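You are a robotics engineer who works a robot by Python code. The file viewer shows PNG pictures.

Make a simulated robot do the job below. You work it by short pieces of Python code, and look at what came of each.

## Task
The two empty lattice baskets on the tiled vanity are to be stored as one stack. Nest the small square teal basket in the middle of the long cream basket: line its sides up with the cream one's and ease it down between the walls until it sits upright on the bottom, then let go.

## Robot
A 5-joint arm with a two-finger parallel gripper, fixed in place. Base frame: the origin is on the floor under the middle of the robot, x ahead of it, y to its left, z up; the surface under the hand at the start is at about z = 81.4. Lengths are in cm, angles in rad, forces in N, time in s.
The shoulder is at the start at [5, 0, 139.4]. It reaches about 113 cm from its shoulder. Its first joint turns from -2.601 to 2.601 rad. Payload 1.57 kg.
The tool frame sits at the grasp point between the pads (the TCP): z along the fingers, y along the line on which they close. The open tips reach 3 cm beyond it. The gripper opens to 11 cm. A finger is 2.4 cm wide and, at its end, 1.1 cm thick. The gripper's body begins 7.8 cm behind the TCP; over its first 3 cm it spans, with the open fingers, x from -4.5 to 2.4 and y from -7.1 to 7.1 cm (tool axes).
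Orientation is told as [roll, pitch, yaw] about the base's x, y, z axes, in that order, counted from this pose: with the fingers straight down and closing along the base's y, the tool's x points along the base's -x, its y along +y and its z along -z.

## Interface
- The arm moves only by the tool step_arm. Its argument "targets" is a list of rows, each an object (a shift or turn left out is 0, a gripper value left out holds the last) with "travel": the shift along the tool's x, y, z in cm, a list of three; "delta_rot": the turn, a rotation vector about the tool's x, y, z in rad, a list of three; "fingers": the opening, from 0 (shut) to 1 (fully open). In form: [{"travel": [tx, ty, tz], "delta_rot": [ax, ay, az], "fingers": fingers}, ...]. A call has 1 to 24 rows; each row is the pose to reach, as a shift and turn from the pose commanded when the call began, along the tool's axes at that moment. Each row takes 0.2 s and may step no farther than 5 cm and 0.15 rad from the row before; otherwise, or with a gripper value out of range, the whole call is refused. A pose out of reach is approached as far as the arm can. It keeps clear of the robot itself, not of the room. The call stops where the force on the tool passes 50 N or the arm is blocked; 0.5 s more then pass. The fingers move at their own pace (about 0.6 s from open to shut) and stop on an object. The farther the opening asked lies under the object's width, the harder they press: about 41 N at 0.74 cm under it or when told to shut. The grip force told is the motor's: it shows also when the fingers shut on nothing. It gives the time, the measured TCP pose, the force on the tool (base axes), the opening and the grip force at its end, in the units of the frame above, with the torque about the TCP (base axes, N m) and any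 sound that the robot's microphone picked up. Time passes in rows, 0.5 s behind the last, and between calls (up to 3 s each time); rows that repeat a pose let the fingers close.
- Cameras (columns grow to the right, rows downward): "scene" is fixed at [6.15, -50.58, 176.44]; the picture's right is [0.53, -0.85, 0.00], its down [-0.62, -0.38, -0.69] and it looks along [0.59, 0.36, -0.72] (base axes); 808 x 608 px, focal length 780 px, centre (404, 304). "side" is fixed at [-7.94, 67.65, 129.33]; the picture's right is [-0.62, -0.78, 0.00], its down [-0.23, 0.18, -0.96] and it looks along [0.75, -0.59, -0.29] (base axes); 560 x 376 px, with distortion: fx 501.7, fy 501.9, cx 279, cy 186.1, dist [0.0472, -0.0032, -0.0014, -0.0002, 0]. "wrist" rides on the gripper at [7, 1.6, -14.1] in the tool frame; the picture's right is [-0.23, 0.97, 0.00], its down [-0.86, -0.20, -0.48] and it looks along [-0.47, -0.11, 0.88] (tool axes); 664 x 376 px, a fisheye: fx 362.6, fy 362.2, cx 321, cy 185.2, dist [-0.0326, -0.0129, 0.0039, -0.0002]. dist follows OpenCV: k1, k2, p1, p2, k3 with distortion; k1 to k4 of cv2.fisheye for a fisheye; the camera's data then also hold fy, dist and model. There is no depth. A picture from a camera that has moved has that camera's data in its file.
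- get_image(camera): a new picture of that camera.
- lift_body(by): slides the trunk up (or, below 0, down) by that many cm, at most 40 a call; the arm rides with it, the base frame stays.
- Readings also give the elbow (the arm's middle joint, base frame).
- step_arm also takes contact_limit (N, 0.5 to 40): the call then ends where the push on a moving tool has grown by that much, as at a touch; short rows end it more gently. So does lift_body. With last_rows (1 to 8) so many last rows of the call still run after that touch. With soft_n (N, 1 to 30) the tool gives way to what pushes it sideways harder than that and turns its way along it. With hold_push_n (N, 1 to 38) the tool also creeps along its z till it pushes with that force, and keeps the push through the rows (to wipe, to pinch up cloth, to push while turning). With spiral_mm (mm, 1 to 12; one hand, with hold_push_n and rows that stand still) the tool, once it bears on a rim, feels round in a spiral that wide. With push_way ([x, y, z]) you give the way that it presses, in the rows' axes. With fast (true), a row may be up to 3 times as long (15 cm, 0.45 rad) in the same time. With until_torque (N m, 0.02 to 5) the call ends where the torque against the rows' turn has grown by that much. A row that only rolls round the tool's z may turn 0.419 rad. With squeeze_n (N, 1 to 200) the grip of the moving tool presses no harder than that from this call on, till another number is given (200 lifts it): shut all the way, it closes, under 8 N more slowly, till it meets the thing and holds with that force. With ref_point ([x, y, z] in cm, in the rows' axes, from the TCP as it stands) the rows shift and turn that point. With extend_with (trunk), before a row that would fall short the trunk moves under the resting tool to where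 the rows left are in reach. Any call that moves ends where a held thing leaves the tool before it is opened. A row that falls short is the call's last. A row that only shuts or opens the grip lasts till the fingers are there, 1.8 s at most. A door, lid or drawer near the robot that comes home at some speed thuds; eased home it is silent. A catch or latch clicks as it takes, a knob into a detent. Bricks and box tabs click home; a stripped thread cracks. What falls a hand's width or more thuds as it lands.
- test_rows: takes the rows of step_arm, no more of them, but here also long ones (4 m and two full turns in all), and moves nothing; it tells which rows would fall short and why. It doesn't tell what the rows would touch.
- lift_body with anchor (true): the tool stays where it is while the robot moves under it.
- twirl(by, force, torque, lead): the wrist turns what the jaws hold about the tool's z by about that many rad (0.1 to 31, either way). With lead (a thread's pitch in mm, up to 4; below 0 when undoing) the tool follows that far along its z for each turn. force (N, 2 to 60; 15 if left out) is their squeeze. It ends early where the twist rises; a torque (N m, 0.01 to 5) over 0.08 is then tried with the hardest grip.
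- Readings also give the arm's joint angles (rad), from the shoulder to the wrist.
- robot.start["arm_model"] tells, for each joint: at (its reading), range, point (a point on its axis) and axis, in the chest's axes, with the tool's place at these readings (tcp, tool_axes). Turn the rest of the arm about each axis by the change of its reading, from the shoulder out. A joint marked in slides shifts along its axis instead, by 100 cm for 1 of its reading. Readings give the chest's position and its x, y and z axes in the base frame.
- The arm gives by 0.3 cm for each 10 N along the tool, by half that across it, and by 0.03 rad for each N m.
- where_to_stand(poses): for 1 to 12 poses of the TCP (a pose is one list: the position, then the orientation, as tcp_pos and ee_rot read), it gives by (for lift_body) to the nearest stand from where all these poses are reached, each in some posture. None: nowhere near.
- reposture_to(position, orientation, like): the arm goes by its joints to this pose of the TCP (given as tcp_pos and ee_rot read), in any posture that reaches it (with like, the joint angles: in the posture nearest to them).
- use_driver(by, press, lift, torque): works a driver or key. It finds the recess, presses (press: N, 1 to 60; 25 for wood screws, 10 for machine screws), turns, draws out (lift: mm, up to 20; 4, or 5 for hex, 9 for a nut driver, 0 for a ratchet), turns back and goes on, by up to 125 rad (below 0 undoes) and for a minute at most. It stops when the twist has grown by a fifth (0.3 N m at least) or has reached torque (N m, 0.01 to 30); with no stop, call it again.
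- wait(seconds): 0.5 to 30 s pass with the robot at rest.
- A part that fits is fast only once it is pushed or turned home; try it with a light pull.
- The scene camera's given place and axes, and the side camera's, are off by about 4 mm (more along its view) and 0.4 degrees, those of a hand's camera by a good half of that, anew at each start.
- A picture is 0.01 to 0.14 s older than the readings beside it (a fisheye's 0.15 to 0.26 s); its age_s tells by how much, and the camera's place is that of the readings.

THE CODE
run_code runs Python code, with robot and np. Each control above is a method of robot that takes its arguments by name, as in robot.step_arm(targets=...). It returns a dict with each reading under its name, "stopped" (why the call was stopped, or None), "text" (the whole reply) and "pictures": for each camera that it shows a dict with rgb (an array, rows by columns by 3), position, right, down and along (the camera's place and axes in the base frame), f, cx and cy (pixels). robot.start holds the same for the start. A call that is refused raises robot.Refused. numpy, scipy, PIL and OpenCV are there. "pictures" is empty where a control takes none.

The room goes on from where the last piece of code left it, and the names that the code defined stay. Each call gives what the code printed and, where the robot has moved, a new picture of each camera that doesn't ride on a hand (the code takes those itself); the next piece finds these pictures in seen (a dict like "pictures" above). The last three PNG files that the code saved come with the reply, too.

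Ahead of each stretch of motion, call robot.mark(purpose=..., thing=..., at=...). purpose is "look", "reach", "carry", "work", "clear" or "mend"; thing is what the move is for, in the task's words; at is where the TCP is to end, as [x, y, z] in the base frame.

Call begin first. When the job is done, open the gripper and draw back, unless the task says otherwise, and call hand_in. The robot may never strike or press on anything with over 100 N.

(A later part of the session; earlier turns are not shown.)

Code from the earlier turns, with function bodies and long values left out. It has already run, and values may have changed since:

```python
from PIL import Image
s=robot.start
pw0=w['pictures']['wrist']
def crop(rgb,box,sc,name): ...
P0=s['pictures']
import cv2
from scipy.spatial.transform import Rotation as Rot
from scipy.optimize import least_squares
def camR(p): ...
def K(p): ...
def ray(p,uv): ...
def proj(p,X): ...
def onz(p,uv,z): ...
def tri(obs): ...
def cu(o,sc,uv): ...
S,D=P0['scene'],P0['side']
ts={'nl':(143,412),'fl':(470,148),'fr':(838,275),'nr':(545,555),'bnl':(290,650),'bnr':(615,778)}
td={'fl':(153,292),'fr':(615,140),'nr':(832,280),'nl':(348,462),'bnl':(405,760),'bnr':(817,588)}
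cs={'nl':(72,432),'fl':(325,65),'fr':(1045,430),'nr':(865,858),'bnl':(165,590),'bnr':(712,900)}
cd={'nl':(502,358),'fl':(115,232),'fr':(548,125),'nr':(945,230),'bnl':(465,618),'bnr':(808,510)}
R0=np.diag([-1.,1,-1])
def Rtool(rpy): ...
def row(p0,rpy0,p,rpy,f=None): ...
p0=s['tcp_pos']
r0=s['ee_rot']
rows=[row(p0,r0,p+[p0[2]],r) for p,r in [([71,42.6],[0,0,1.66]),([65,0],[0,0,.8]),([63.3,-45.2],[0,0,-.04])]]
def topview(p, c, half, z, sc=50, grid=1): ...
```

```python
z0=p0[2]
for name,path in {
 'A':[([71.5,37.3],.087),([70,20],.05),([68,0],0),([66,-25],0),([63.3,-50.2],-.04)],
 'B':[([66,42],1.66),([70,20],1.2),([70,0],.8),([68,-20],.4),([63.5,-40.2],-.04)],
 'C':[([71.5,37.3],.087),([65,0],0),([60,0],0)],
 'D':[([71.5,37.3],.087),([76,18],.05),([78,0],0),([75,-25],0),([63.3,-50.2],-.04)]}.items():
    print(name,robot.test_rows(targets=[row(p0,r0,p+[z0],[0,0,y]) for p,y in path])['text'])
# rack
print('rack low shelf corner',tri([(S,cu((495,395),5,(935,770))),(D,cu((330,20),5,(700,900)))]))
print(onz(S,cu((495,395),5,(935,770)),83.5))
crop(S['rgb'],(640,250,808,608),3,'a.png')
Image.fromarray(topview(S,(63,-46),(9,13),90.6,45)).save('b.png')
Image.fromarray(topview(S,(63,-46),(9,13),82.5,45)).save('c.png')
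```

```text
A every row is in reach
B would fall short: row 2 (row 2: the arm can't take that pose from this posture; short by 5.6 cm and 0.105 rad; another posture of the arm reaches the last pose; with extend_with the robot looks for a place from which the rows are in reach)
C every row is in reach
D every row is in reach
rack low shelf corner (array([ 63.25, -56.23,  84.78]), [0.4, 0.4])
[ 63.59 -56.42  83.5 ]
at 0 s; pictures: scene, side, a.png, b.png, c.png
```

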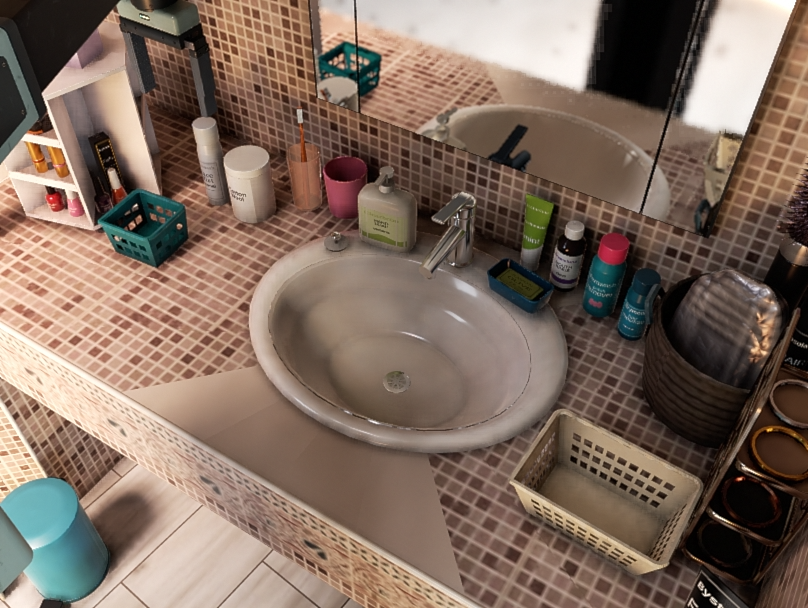

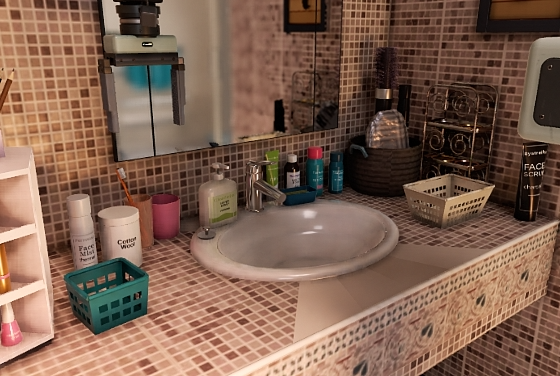

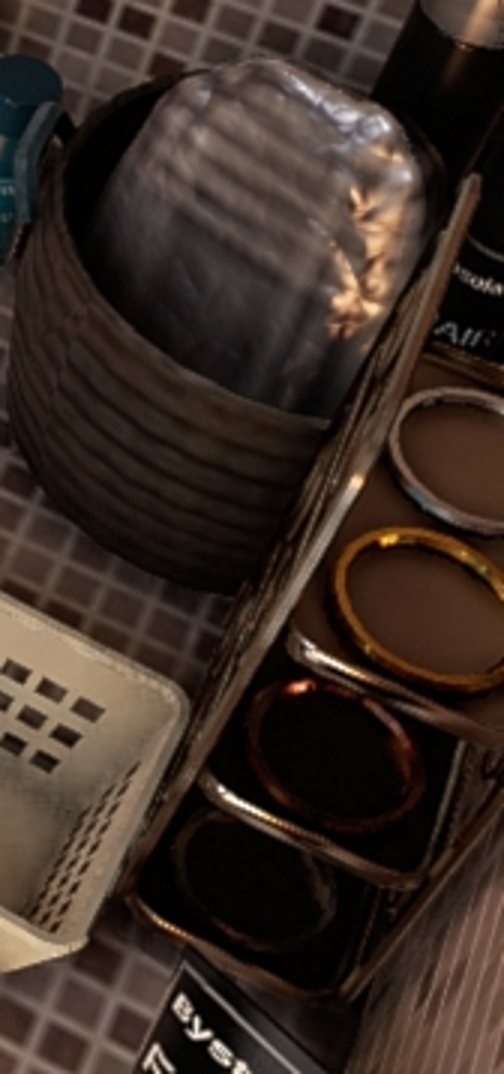

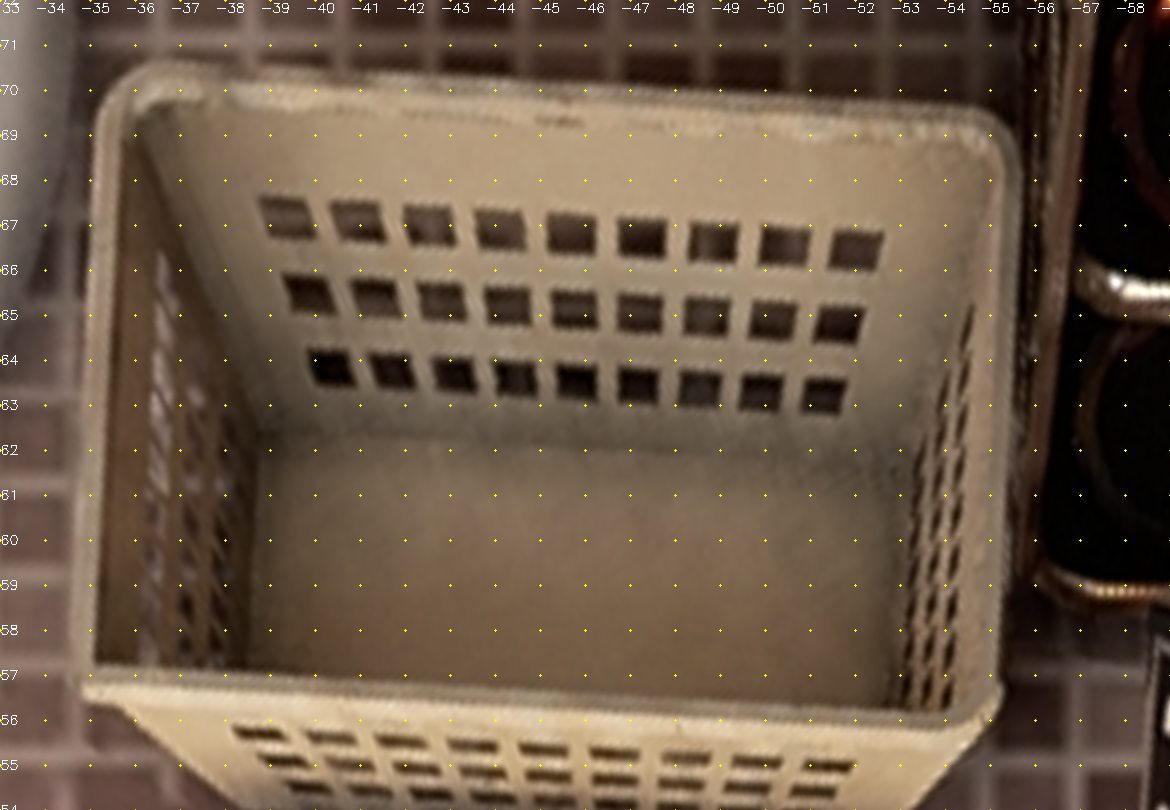

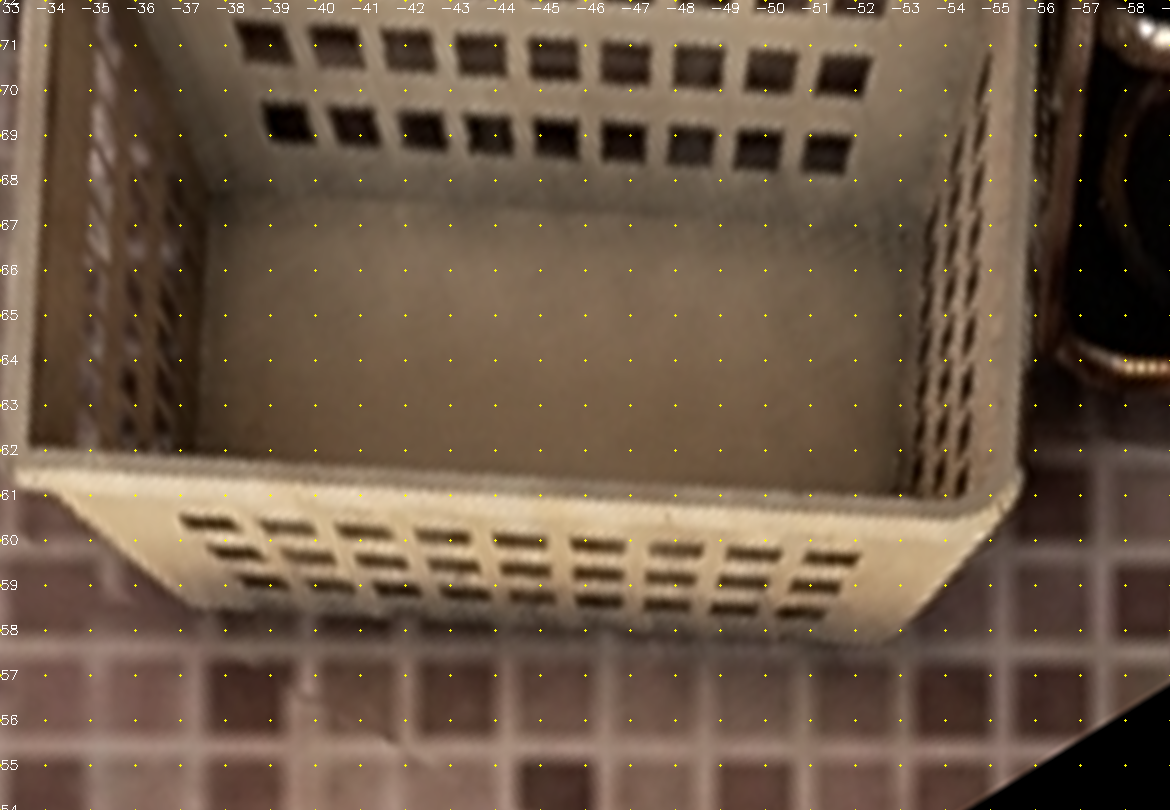

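```python
def smooth(n):
    # trapezoid speed profile
    v=np.minimum(np.minimum(np.arange(1,n+1),np.arange(n,0,-1))/3.,1.); return np.cumsum(v)/v.sum()
A=np.array([66.3,42,z0]);B=np.array([63.5,-40.1,z0])
for bow in (0,3,6,-2):
    rows=[row(p0,r0,A,[0,0,1.66])]
    for t in smooth(23):
        p=A+(B-A)*t;p[0]+=bow*4*t*(1-t)
        rows.append(row(p0,r0,p,[0,0,1.66-1.7*t]))
    print(bow,robot.test_rows(targets=rows)['text'])
rows=[row(p0,r0,np.array(p0)+(A-p0)*t,[0,0,1.66*t]) for t in smooth(14)]
print(robot.test_rows(targets=rows))
```

```text
0 every row is in reach
3 every row is in reach
6 every row is in reach
-2 every row is in reach
{'stopped': None, 'text': 'every row is in reach', 'every row is in reach': '', 'pictures': {}}
at 0 s; pictures: scene, side
```

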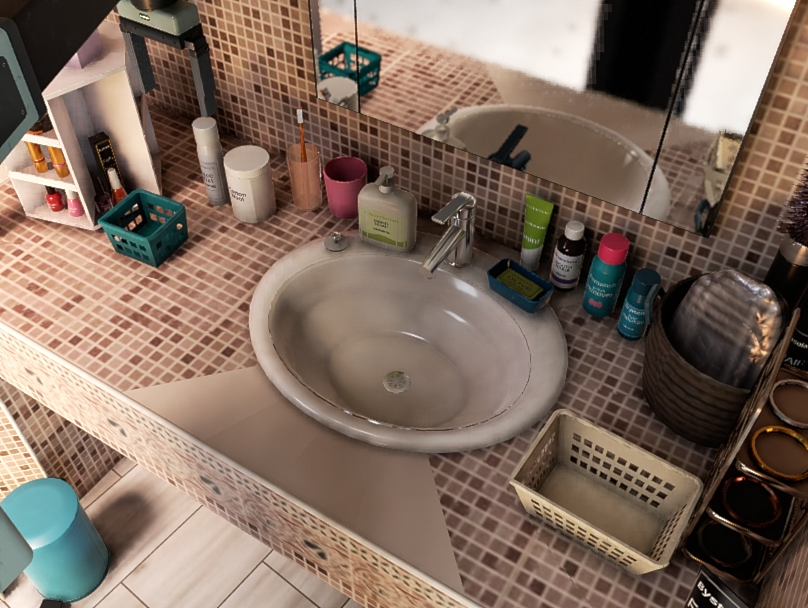

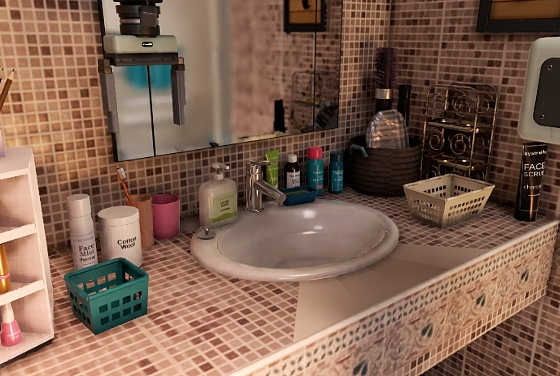

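```python
cur=s
L=23.85
def level_rows(xy,rpy,n,f=None,bow=0):
    a=np.array(cur['tcp_pos'],float);ra=np.array(cur['ee_rot'],float);f0=min(1,cur['gripper_width']/11)
    c0=-Rtool(ra)[2,2];out=[]
    for t in smooth(n):
        r=ra+(np.array(rpy)-ra)*t
        p=np.r_[a[:2]+(np.array(xy)-a[:2])*t,a[2]+L*(c0+Rtool(r)[2,2])]
        p[0]+=bow*4*t*(1-t)
        out.append(row(a,ra,p,r,None if f is None else f0+(f-f0)*t))
    return out
def wrist(name='w.png'):
    p=robot.get_image(camera='wrist')['pictures']['wrist']
    Image.fromarray(p['rgb']).resize((1328,752),Image.BICUBIC).save(name); return p
robot.mark(purpose='reach',thing='small square teal basket',at=[66.2,42.0,88.9])
cur=robot.step_arm(targets=level_rows([66.2,42.0],[-.1,0,1.658],14,f=.33))
print(cur['text'])
st1=cur
pw1=wrist()
Image.fromarray(topview(pw1,(70,43),8,89.6,60)).save('a.png')
```

```text
time: 3.2
tcp_pos: [66.04, 42.0, 115.76]
ee_rot: [-0.101, -0.003, 1.661]
force: [0.4, 0.0, -0.7]
torque: [-0.03, -0.03, -0.02]
gripper_width: 3.8
gripper_force: 0.0
joint angles: [-0.616, 0.0, 0.0, 0.201, -0.047, -1.484, -1.044]
elbow: [55.6, 35.92, 139.85]
joints allow a turn about the tool's z of: [4.014, -1.92]
trunk travel left (down, up): [-88.9, 8.1]
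chest position: [-0.01, -0.02, 139.45]
chest axes: [[1.0, -0.0002, 0.0], [0.0002, 1.0, -0.0001], [0.0, 0.0001, 1.0]]
at 3 s; pictures: scene, side, w.png, a.png
```

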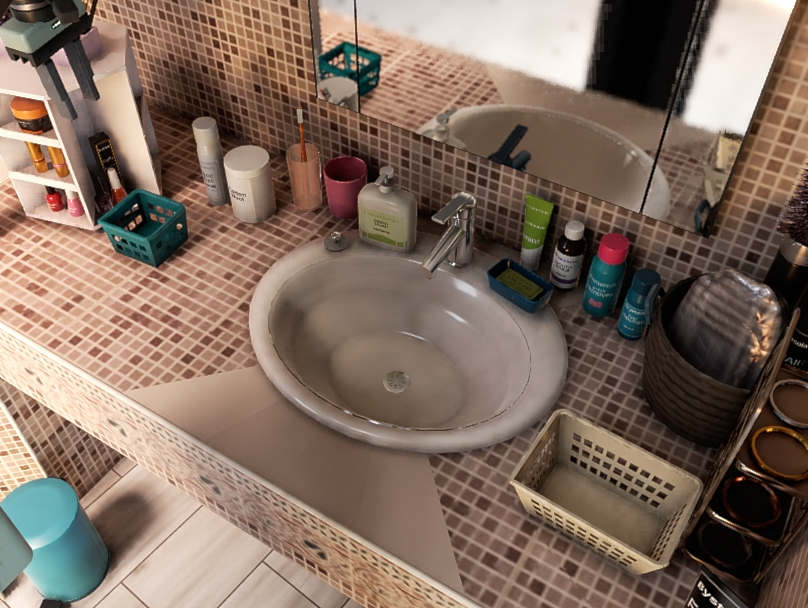

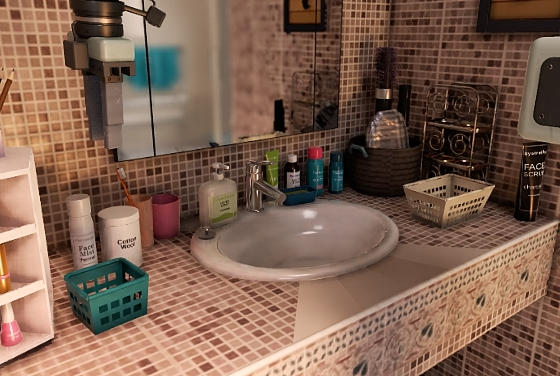

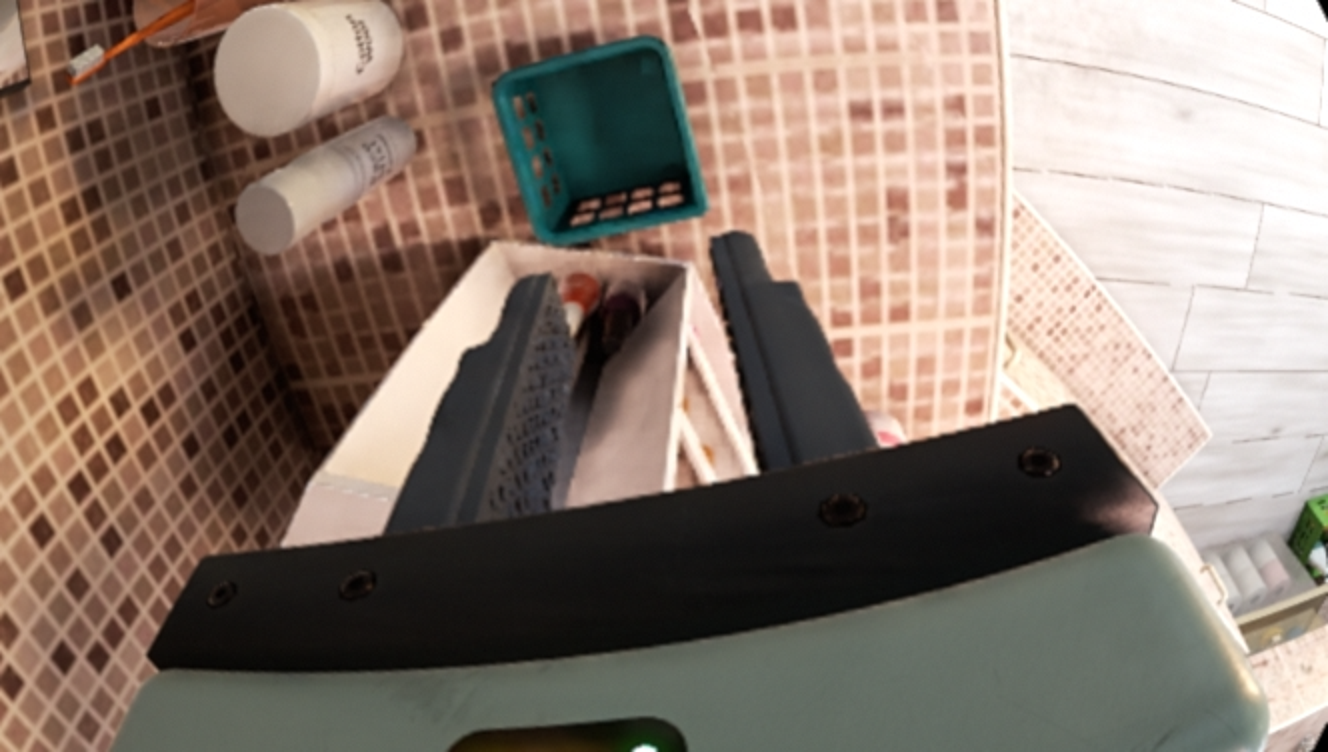

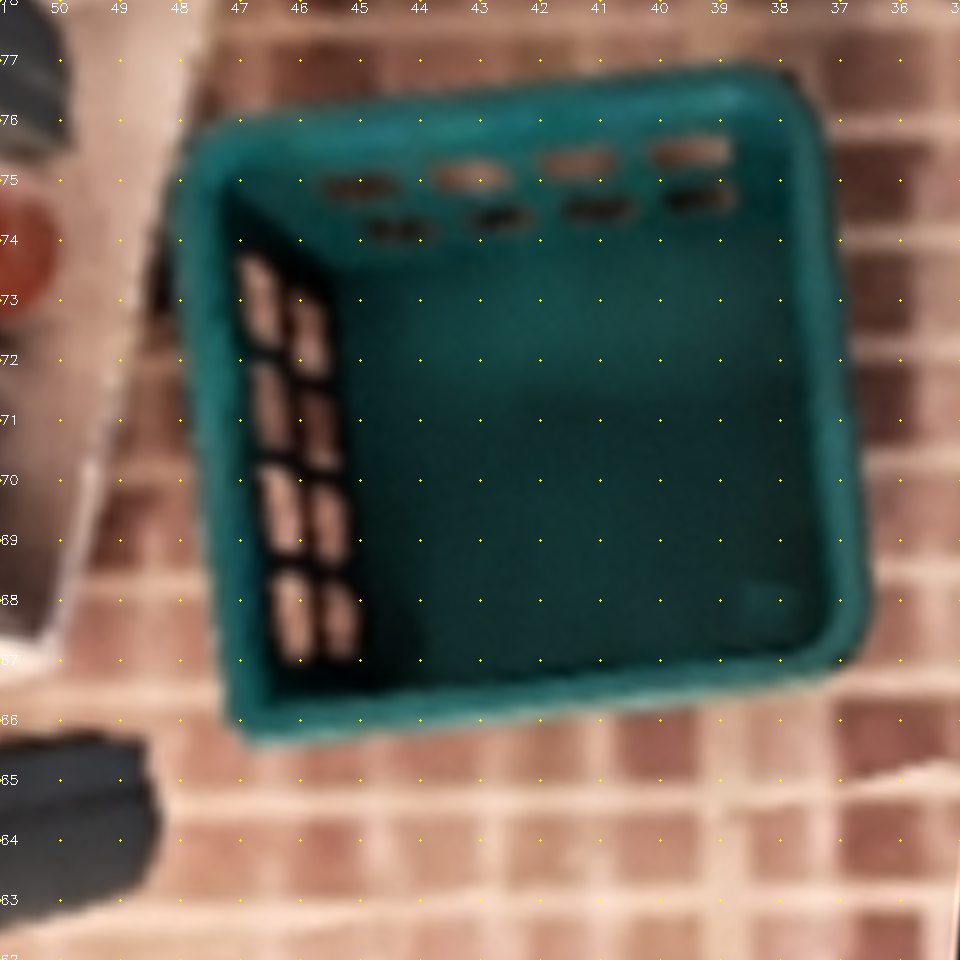

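```python
def avg(cam,n=8):
    ps=[robot.get_image(camera=cam)['pictures'][cam] for _ in range(n)]
    p=dict(ps[-1]);p['rgb']=np.mean([q['rgb'] for q in ps],0).round().astype(np.uint8);return p
S1,D1,W1=avg('scene'),avg('side'),avg('wrist')
ims=[topview(p,(72,26),(12,11),82.0,20,grid=0) for p in (pw0,W1,S1,D1)]
Image.fromarray(np.vstack([np.hstack(ims[:2]),np.hstack(ims[2:])])).save('a.png')
ims=[topview(p,(56,42),(12,14),82.0,16,grid=0) for p in (W1,S1,D1)]
Image.fromarray(np.hstack(ims)).save('b.png')
ims=[topview(p,(56,-42),(14,16),82.0,18,grid=0) for p in (S1,D1)]
Image.fromarray(np.hstack(ims)).save('c.png')
```

```text
at 3 s; pictures: a.png, b.png, c.png
```

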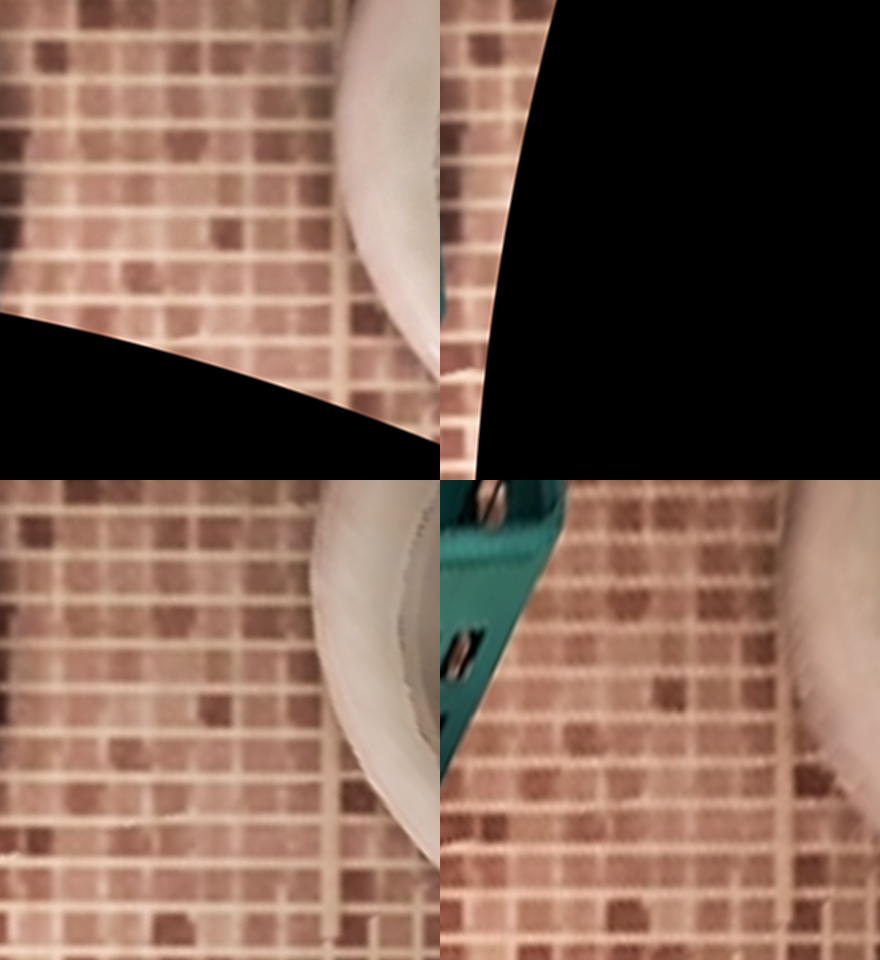

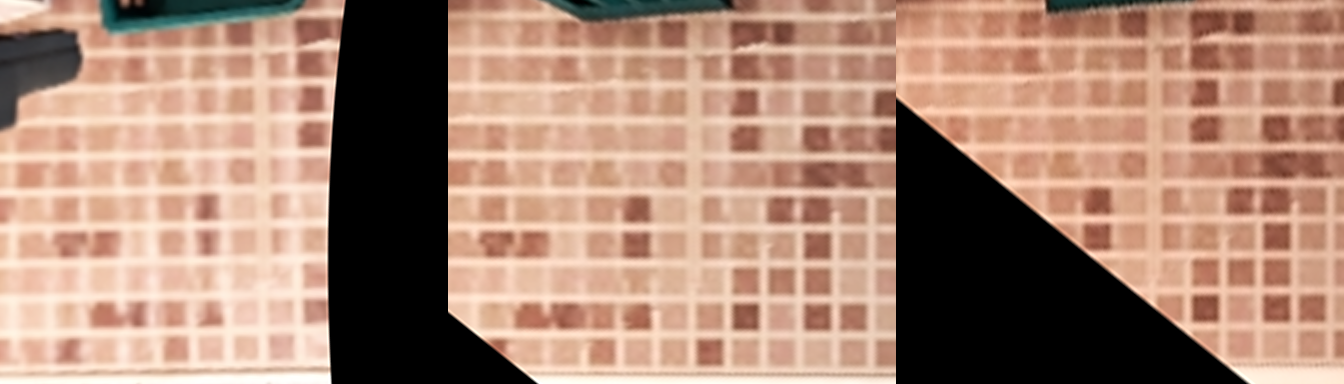

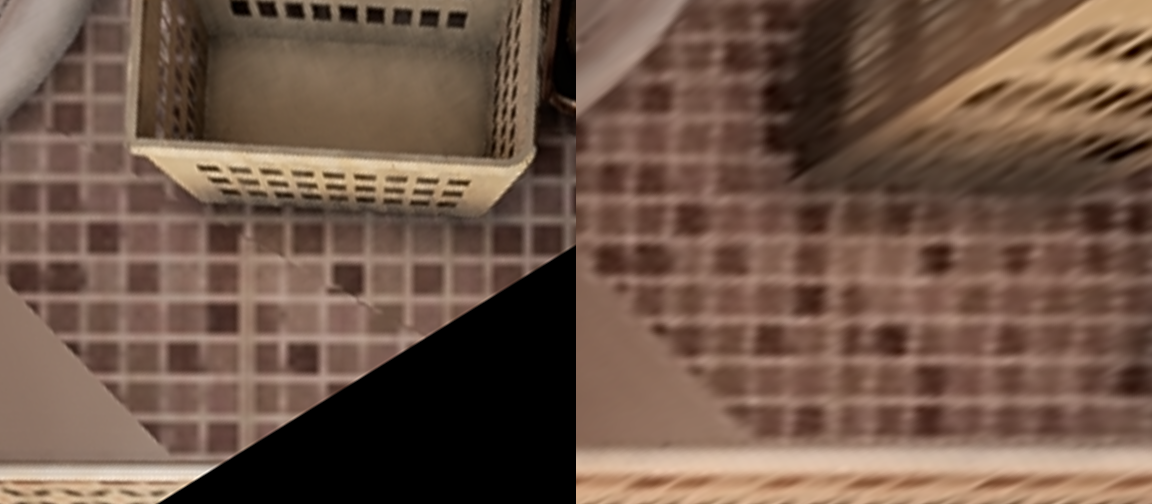

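```python
def gray(p,c,half,z,sc=20):
    im=topview(p,c,half,z,sc,grid=0).astype(np.float32).mean(2)
    if (im<1).mean()>0: return None
    return cv2.GaussianBlur(im,(0,0),2)
def match(pref,p,c,z=82.3,h=2.0,sr=1.1,off=(0,0),sc=20):
    t=gray(pref,c,h,z);c2=(c[0]+off[0],c[1]+off[1]);g=gray(p,c2,h+sr,z)
    if t is None or g is None: return None
    r=cv2.matchTemplate(g,t,cv2.TM_CCOEFF_NORMED);_,m,_,(u,v)=cv2.minMaxLoc(r)
    if m<.8 or min(u,v)==0 or u==r.shape[1]-1 or v==r.shape[0]-1: return None
    du=.5*(r[v,u-1]-r[v,u+1])/(r[v,u-1]-2*r[v,u]+r[v,u+1]);dv=.5*(r[v-1,u]-r[v+1,u])/(r[v-1,u]-2*r[v,u]+r[v+1,u])
    return proj(p,[c2[0]+sr-(v+dv)/sc,c2[1]+sr-(u+du)/sc,z])[0]
views={'S':S1,'D':D1,'W0':pw0,'W1':W1}
pts=[(x,y) for x in np.arange(48,82,3) for y in np.arange(22,56,3) if (x<64 or y<35)]+[(x,y) for x in np.arange(48,57,2.5) for y in np.arange(-52,-29,2.5)]+[(60,-30),(62,-30)]
tracks=[]
for c in pts:
    o={'S':proj(S1,[*c,82.3])[0]}
    for k in ('D','W0','W1'):
        if k!='D' and c[1]<0: continue
        m=match(S1,views[k],c,off=(.6,0) if c[1]<0 else (0,-.4))
        if m is not None:o[k]=m
    if len(o)>1: tracks.append((c,o))
print(len(tracks),{k:sum(k in o for c,o in tracks) for k in views})
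def corr(p,d):
    q=dict(p);R=camR(p);u,_,vt=np.linalg.svd(R);R=u@vt
    q['position']=np.array(p['position'])+R.T@d[:3];R2=Rot.from_rotvec(d[3:]).as_matrix().T@R
    q['right'],q['down'],q['along']=R2;return q
def cams(x):
    out={};wk=[k for k in views if k[0]=='W']
    for k,p in views.items():
        d=x[1:7] if k=='S' else x[7:13] if k=='D' else x[13:19]+x[19+6*wk.index(k):25+6*wk.index(k)]
        out[k]=corr(p,d)
    return out
extra=[]
def res(x):
    C=cams(x);r=[]
    for c,o in tracks:
        X=np.array([onz(C[k],uv,x[0])[:2] for k,uv in o.items()]);r+=list(((X-X.mean(0))/.06).ravel())
    for k,uv,X,sg in extra: r+=list((proj(C[k],X)[0]-uv)/sg)
    nw=(len(x)-19)//6
    sg=np.r_[[.3,.3,.5,.005,.005,.005]*2,[.15,.15,.25,.003,.003,.003],[.06,.06,.06,.0015,.0015,.0015]*nw]
    return np.r_[r,x[1:]/sg]
sol=least_squares(res,np.r_[82.3,np.zeros(30)],loss='soft_l1',x_scale='jac');X_=sol.x
np.set_printoptions(precision=3)
print(X_[0],X_[1:].reshape(-1,6),np.sqrt(np.mean(sol.fun**2)),np.sqrt(np.linalg.inv(sol.jac.T@sol.jac)[0,0]))
C=cams(X_)
for k in ts: print('teal',k,*tri([(C['S'],cu((80,170),8,ts[k])),(C['D'],cu((45,240),8,td[k]))]))
for k in cs: print('cream',k,*tri([(C['S'],cu((495,395),5,cs[k])),(C['D'],cu((390,160),9,cd[k]))]))
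```

```text
123 {'S': 123, 'D': 95, 'W0': 21, 'W1': 30}
81.73066161398289 [[-0.023 -0.112  0.201 -0.003  0.003 -0.005]
 [ 0.149  0.014 -0.122 -0.005  0.002 -0.003]
 [ 0.016  0.034  0.064  0.     0.     0.002]
 [-0.001 -0.001  0.013 -0.     0.001 -0.002]
 [ 0.003  0.006 -0.009  0.    -0.001  0.012]] 0.7539261841875835 0.24367587341329364
teal nl [65.539 47.244 89.202] [0.0, 0.0]
teal fl [75.818 47.97  89.032] [0.1, 0.1]
teal fr [76.593 37.629 89.296] [0.15, 0.15]
teal nr [66.739 36.693 89.258] [0.02, 0.02]
teal bnl [66.503 46.577 81.803] [0.06, 0.06]
teal bnr [67.229 37.424 81.927] [0.08, 0.08]
cream nl [ 56.947 -35.087  90.504] [0.11, 0.11]
cream fl [ 70.47  -35.899  90.635] [0.02, 0.02]
cream fr [ 69.563 -55.794  90.689] [0.09, 0.09]
cream nr [ 56.397 -55.676  90.47 ] [0.12, 0.12]
cream bnl [ 59.031 -37.809  81.755] [0.04, 0.04]
cream bnr [ 58.235 -53.316  81.808] [0.22, 0.22]
at 3 s; pictures: none, as the robot has not moved
```

```python
def res(x):
    C=cams(x);r=[(x[0]-81.4)/.4]
    for c,o in tracks:
        X=np.array([onz(C[k],uv,x[0])[:2] for k,uv in o.items()]);r+=list(((X-X.mean(0))/.06).ravel())
    for k,uv,X,sg in extra: r+=list((proj(C[k],X)[0]-uv)/sg)
    nw=(len(x)-19)//6
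    sg=np.r_[[.3,.3,.5,.005,.005,.005]*2,[.15,.15,.25,.003,.003,.003],[.1,.1,.1,.003,.003,.003]*nw]
    return np.r_[r,x[1:]/sg]
sol=least_squares(res,X_,loss='soft_l1',x_scale='jac');X_=sol.x;C=cams(X_);zt=X_[0]
print(zt,X_[1:].reshape(-1,6))
Image.fromarray(np.hstack([topview(C[k],(71.2,42.2),6.5,zt,55) for k in 'SD'])).save('a.png')
def gam(im,g=.6): return (255*(im/255.)**g).astype(np.uint8)
Image.fromarray(np.vstack([gam(topview(C[k],(63.3,-45.5),(7,11),zt,45)) for k in 'SD'])).save('b.png')
crop(gam(D1['rgb']),(390,160,510,240),10,'c.png')
```

```text
81.64996857839517 [[-0.005 -0.096  0.114 -0.003  0.003 -0.005]
 [ 0.098  0.08  -0.197 -0.005  0.002 -0.003]
 [ 0.009  0.006  0.089 -0.     0.     0.001]
 [ 0.001 -0.004  0.032 -0.     0.002 -0.003]
 [ 0.004  0.007 -0.017  0.    -0.002  0.015]]
at 3 s; pictures: a.png, b.png, c.png
```

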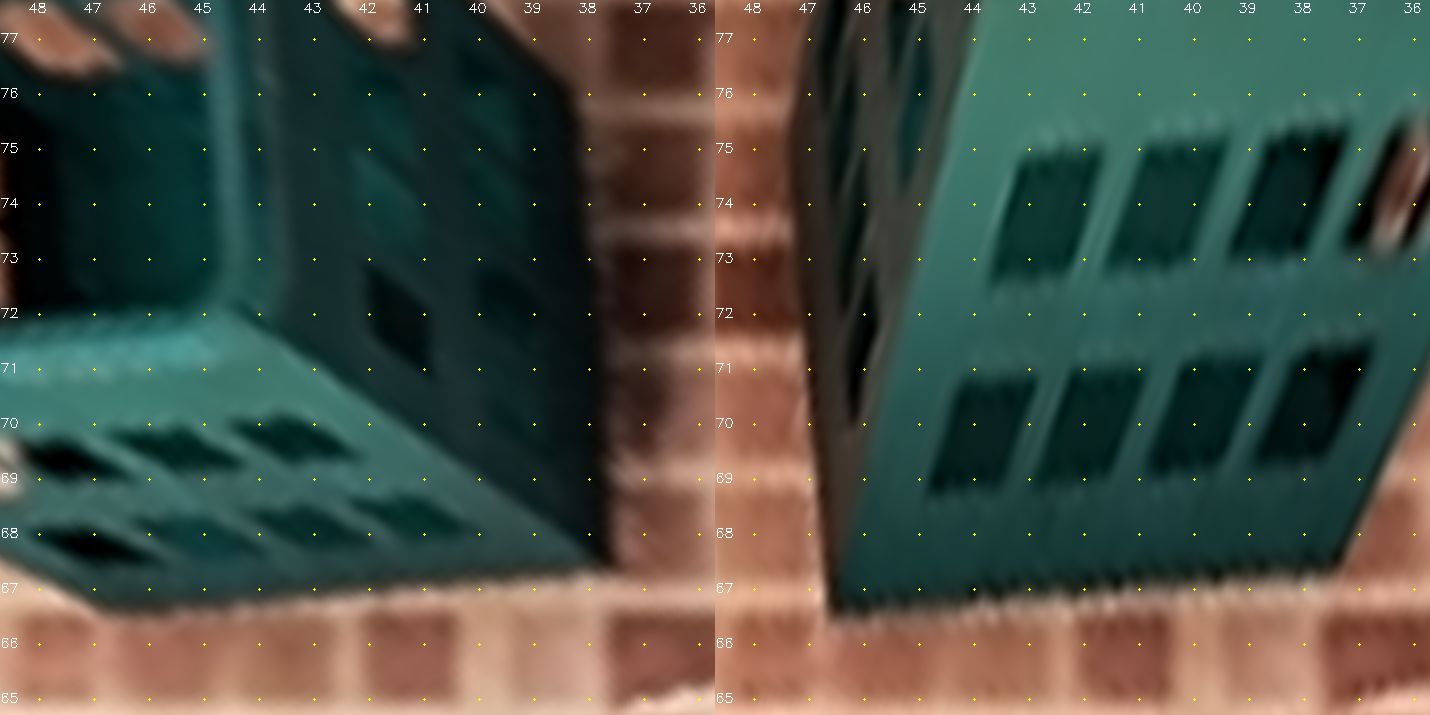

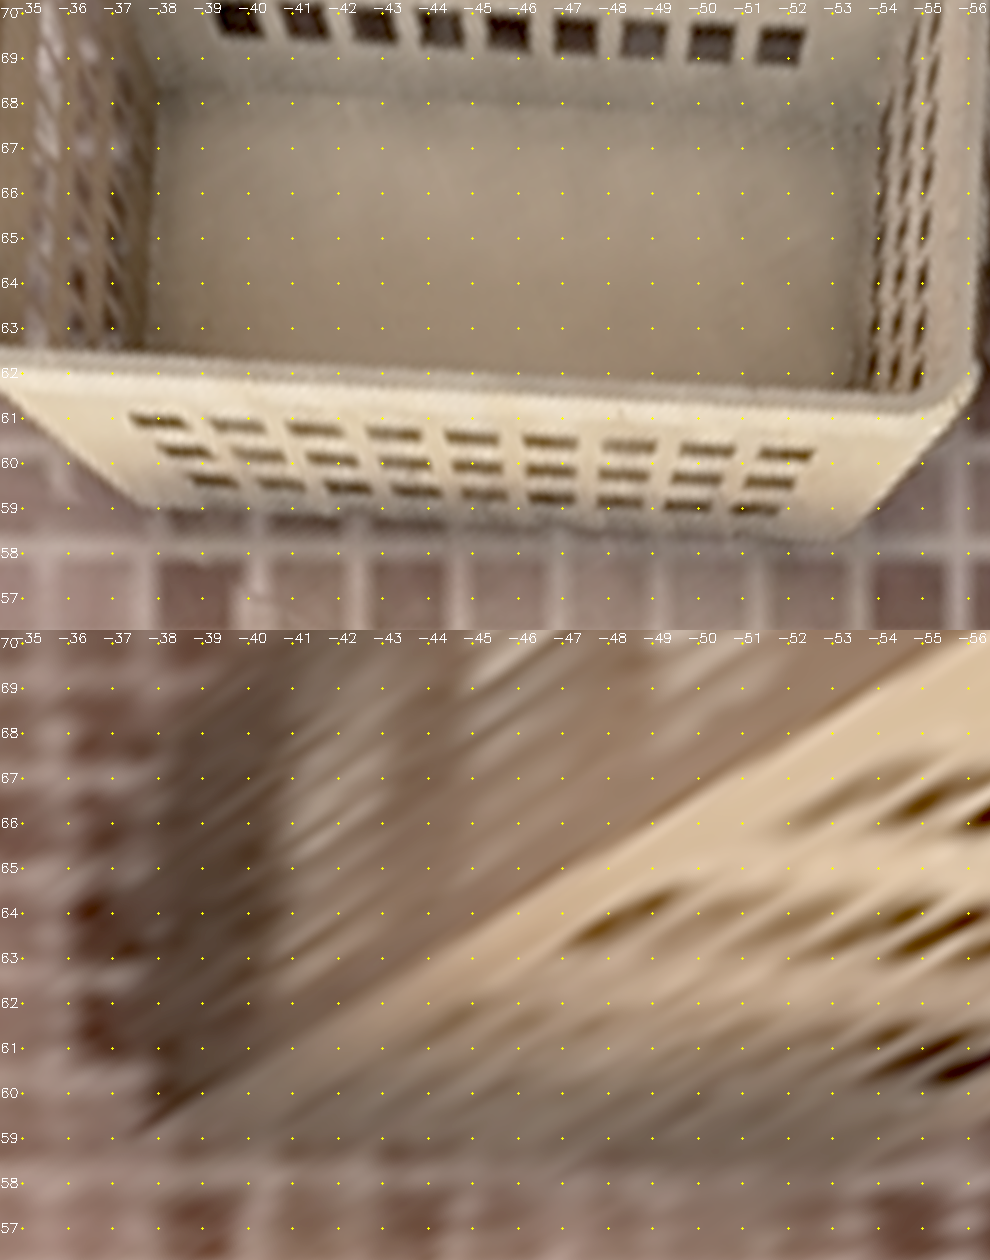

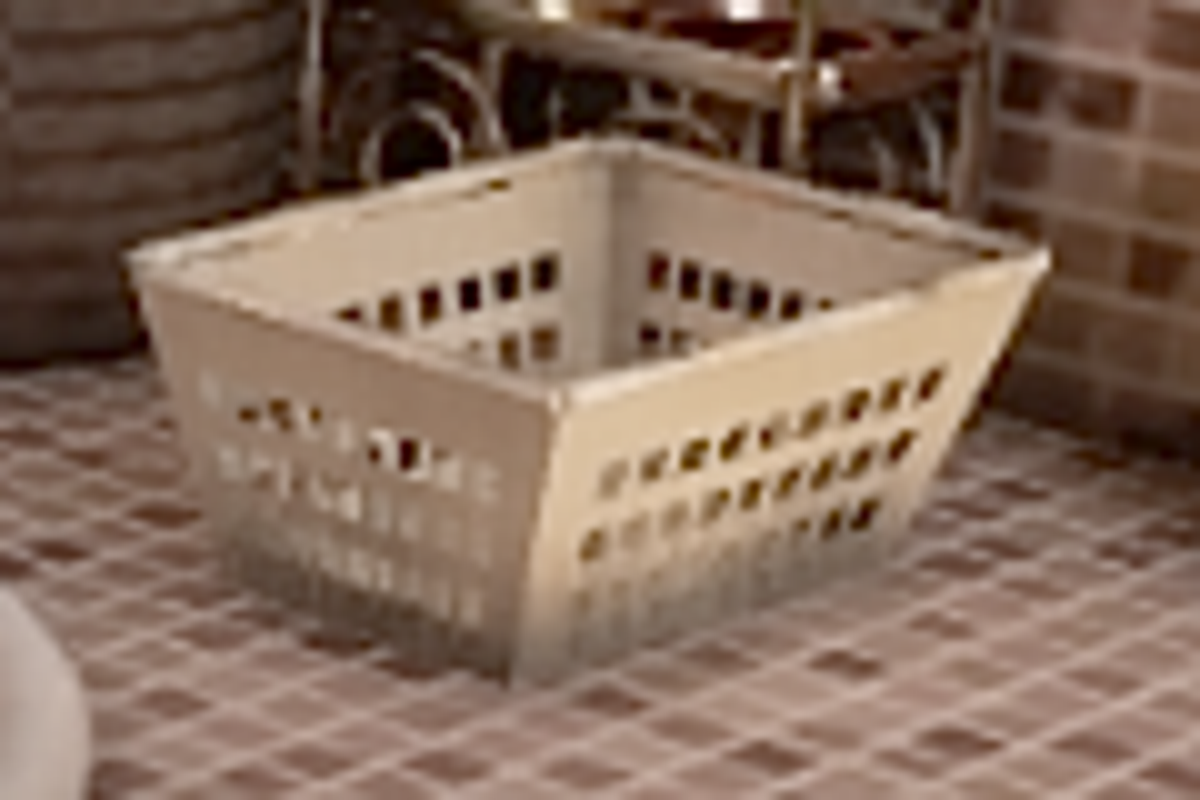

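```python
print('spout',tri([(C['S'],(428,270)),(C['D'],(283,198))]),'lever',tri([(C['S'],(436,219)),(C['D'],(272,163))]))
print('jar',tri([(C['S'],(246,158)),(C['D'],(118,212))]),'mist',tri([(C['S'],(204,123)),(C['D'],(78,197))]))
yaw_t=np.pi+np.radians(5.2)
rows=level_rows([71.7,37.3],[-.1,0,yaw_t],13)
t=robot.test_rows(targets=rows)['text'];print(t)
if t.startswith('every'):
    robot.mark(purpose='reach',thing='small square teal basket',at=[71.7,37.3,88.1])
    cur=robot.step_arm(targets=rows);print(cur['text'])
    W2=wrist('a.png')
    if cur['stopped'] is None and np.hypot(cur['tcp_pos'][0]-71.7,cur['tcp_pos'][1]-37.3)<.6:
        cur=robot.lift_body(by=95.5-cur['tcp_pos'][2]);print(cur['text'])
        W3=wrist()
        Image.fromarray(topview(W3,(71,42),8,88.9,60)).save('b.png')
```

```text
spout (array([84.632, -7.021, 89.462]), [0.25, 0.25]) lever (array([87.89 , -6.271, 97.747]), [0.01, 0.01])
jar (array([88.734, 33.081, 93.424]), [0.04, 0.04]) mist (array([87.713, 40.795, 98.526]), [0.04, 0.04])
every row is in reach
time: 6.2
tcp_pos: [71.69, 37.18, 115.66]
ee_rot: [-0.1, -0.004, -3.054]
force: [0.6, 0.2, -0.3]
torque: [-0.04, 0.01, 0.01]
gripper_width: 3.8
gripper_force: 0.1
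joint angles: [-0.48, 0.0, 0.0, 0.237, 0.094, -1.538, -2.752]
elbow: [63.25, 30.17, 139.49]
joints allow a turn about the tool's z of: [5.76, -0.175]
trunk travel left (down, up): [-88.9, 8.1]
chest position: [-0.01, -0.01, 139.45]
chest axes: [[1.0, -0.0002, -0.0001], [0.0002, 1.0, -0.0001], [0.0001, 0.0001, 1.0]]
time: 8.8
tcp_pos: [71.76, 37.28, 95.46]
ee_rot: [-0.099, -0.003, -3.055]
force: [-0.3, -1.1, -0.6]
torque: [0.02, 0.04, -0.02]
gripper_width: 3.8
gripper_force: 0.0
joint angles: [-0.48, 0.0, 0.0, 0.237, 0.093, -1.536, -2.749]
elbow: [63.32, 30.37, 119.12]
trunk travel left (down, up): [-68.7, 28.3]
chest position: [0.06, 0.14, 119.16]
chest axes: [[1.0, -0.0001, -0.0001], [0.0001, 1.0, -0.0001], [0.0001, 0.0001, 1.0]]
at 9 s; pictures: scene, side, a.png, w.png, b.png
```

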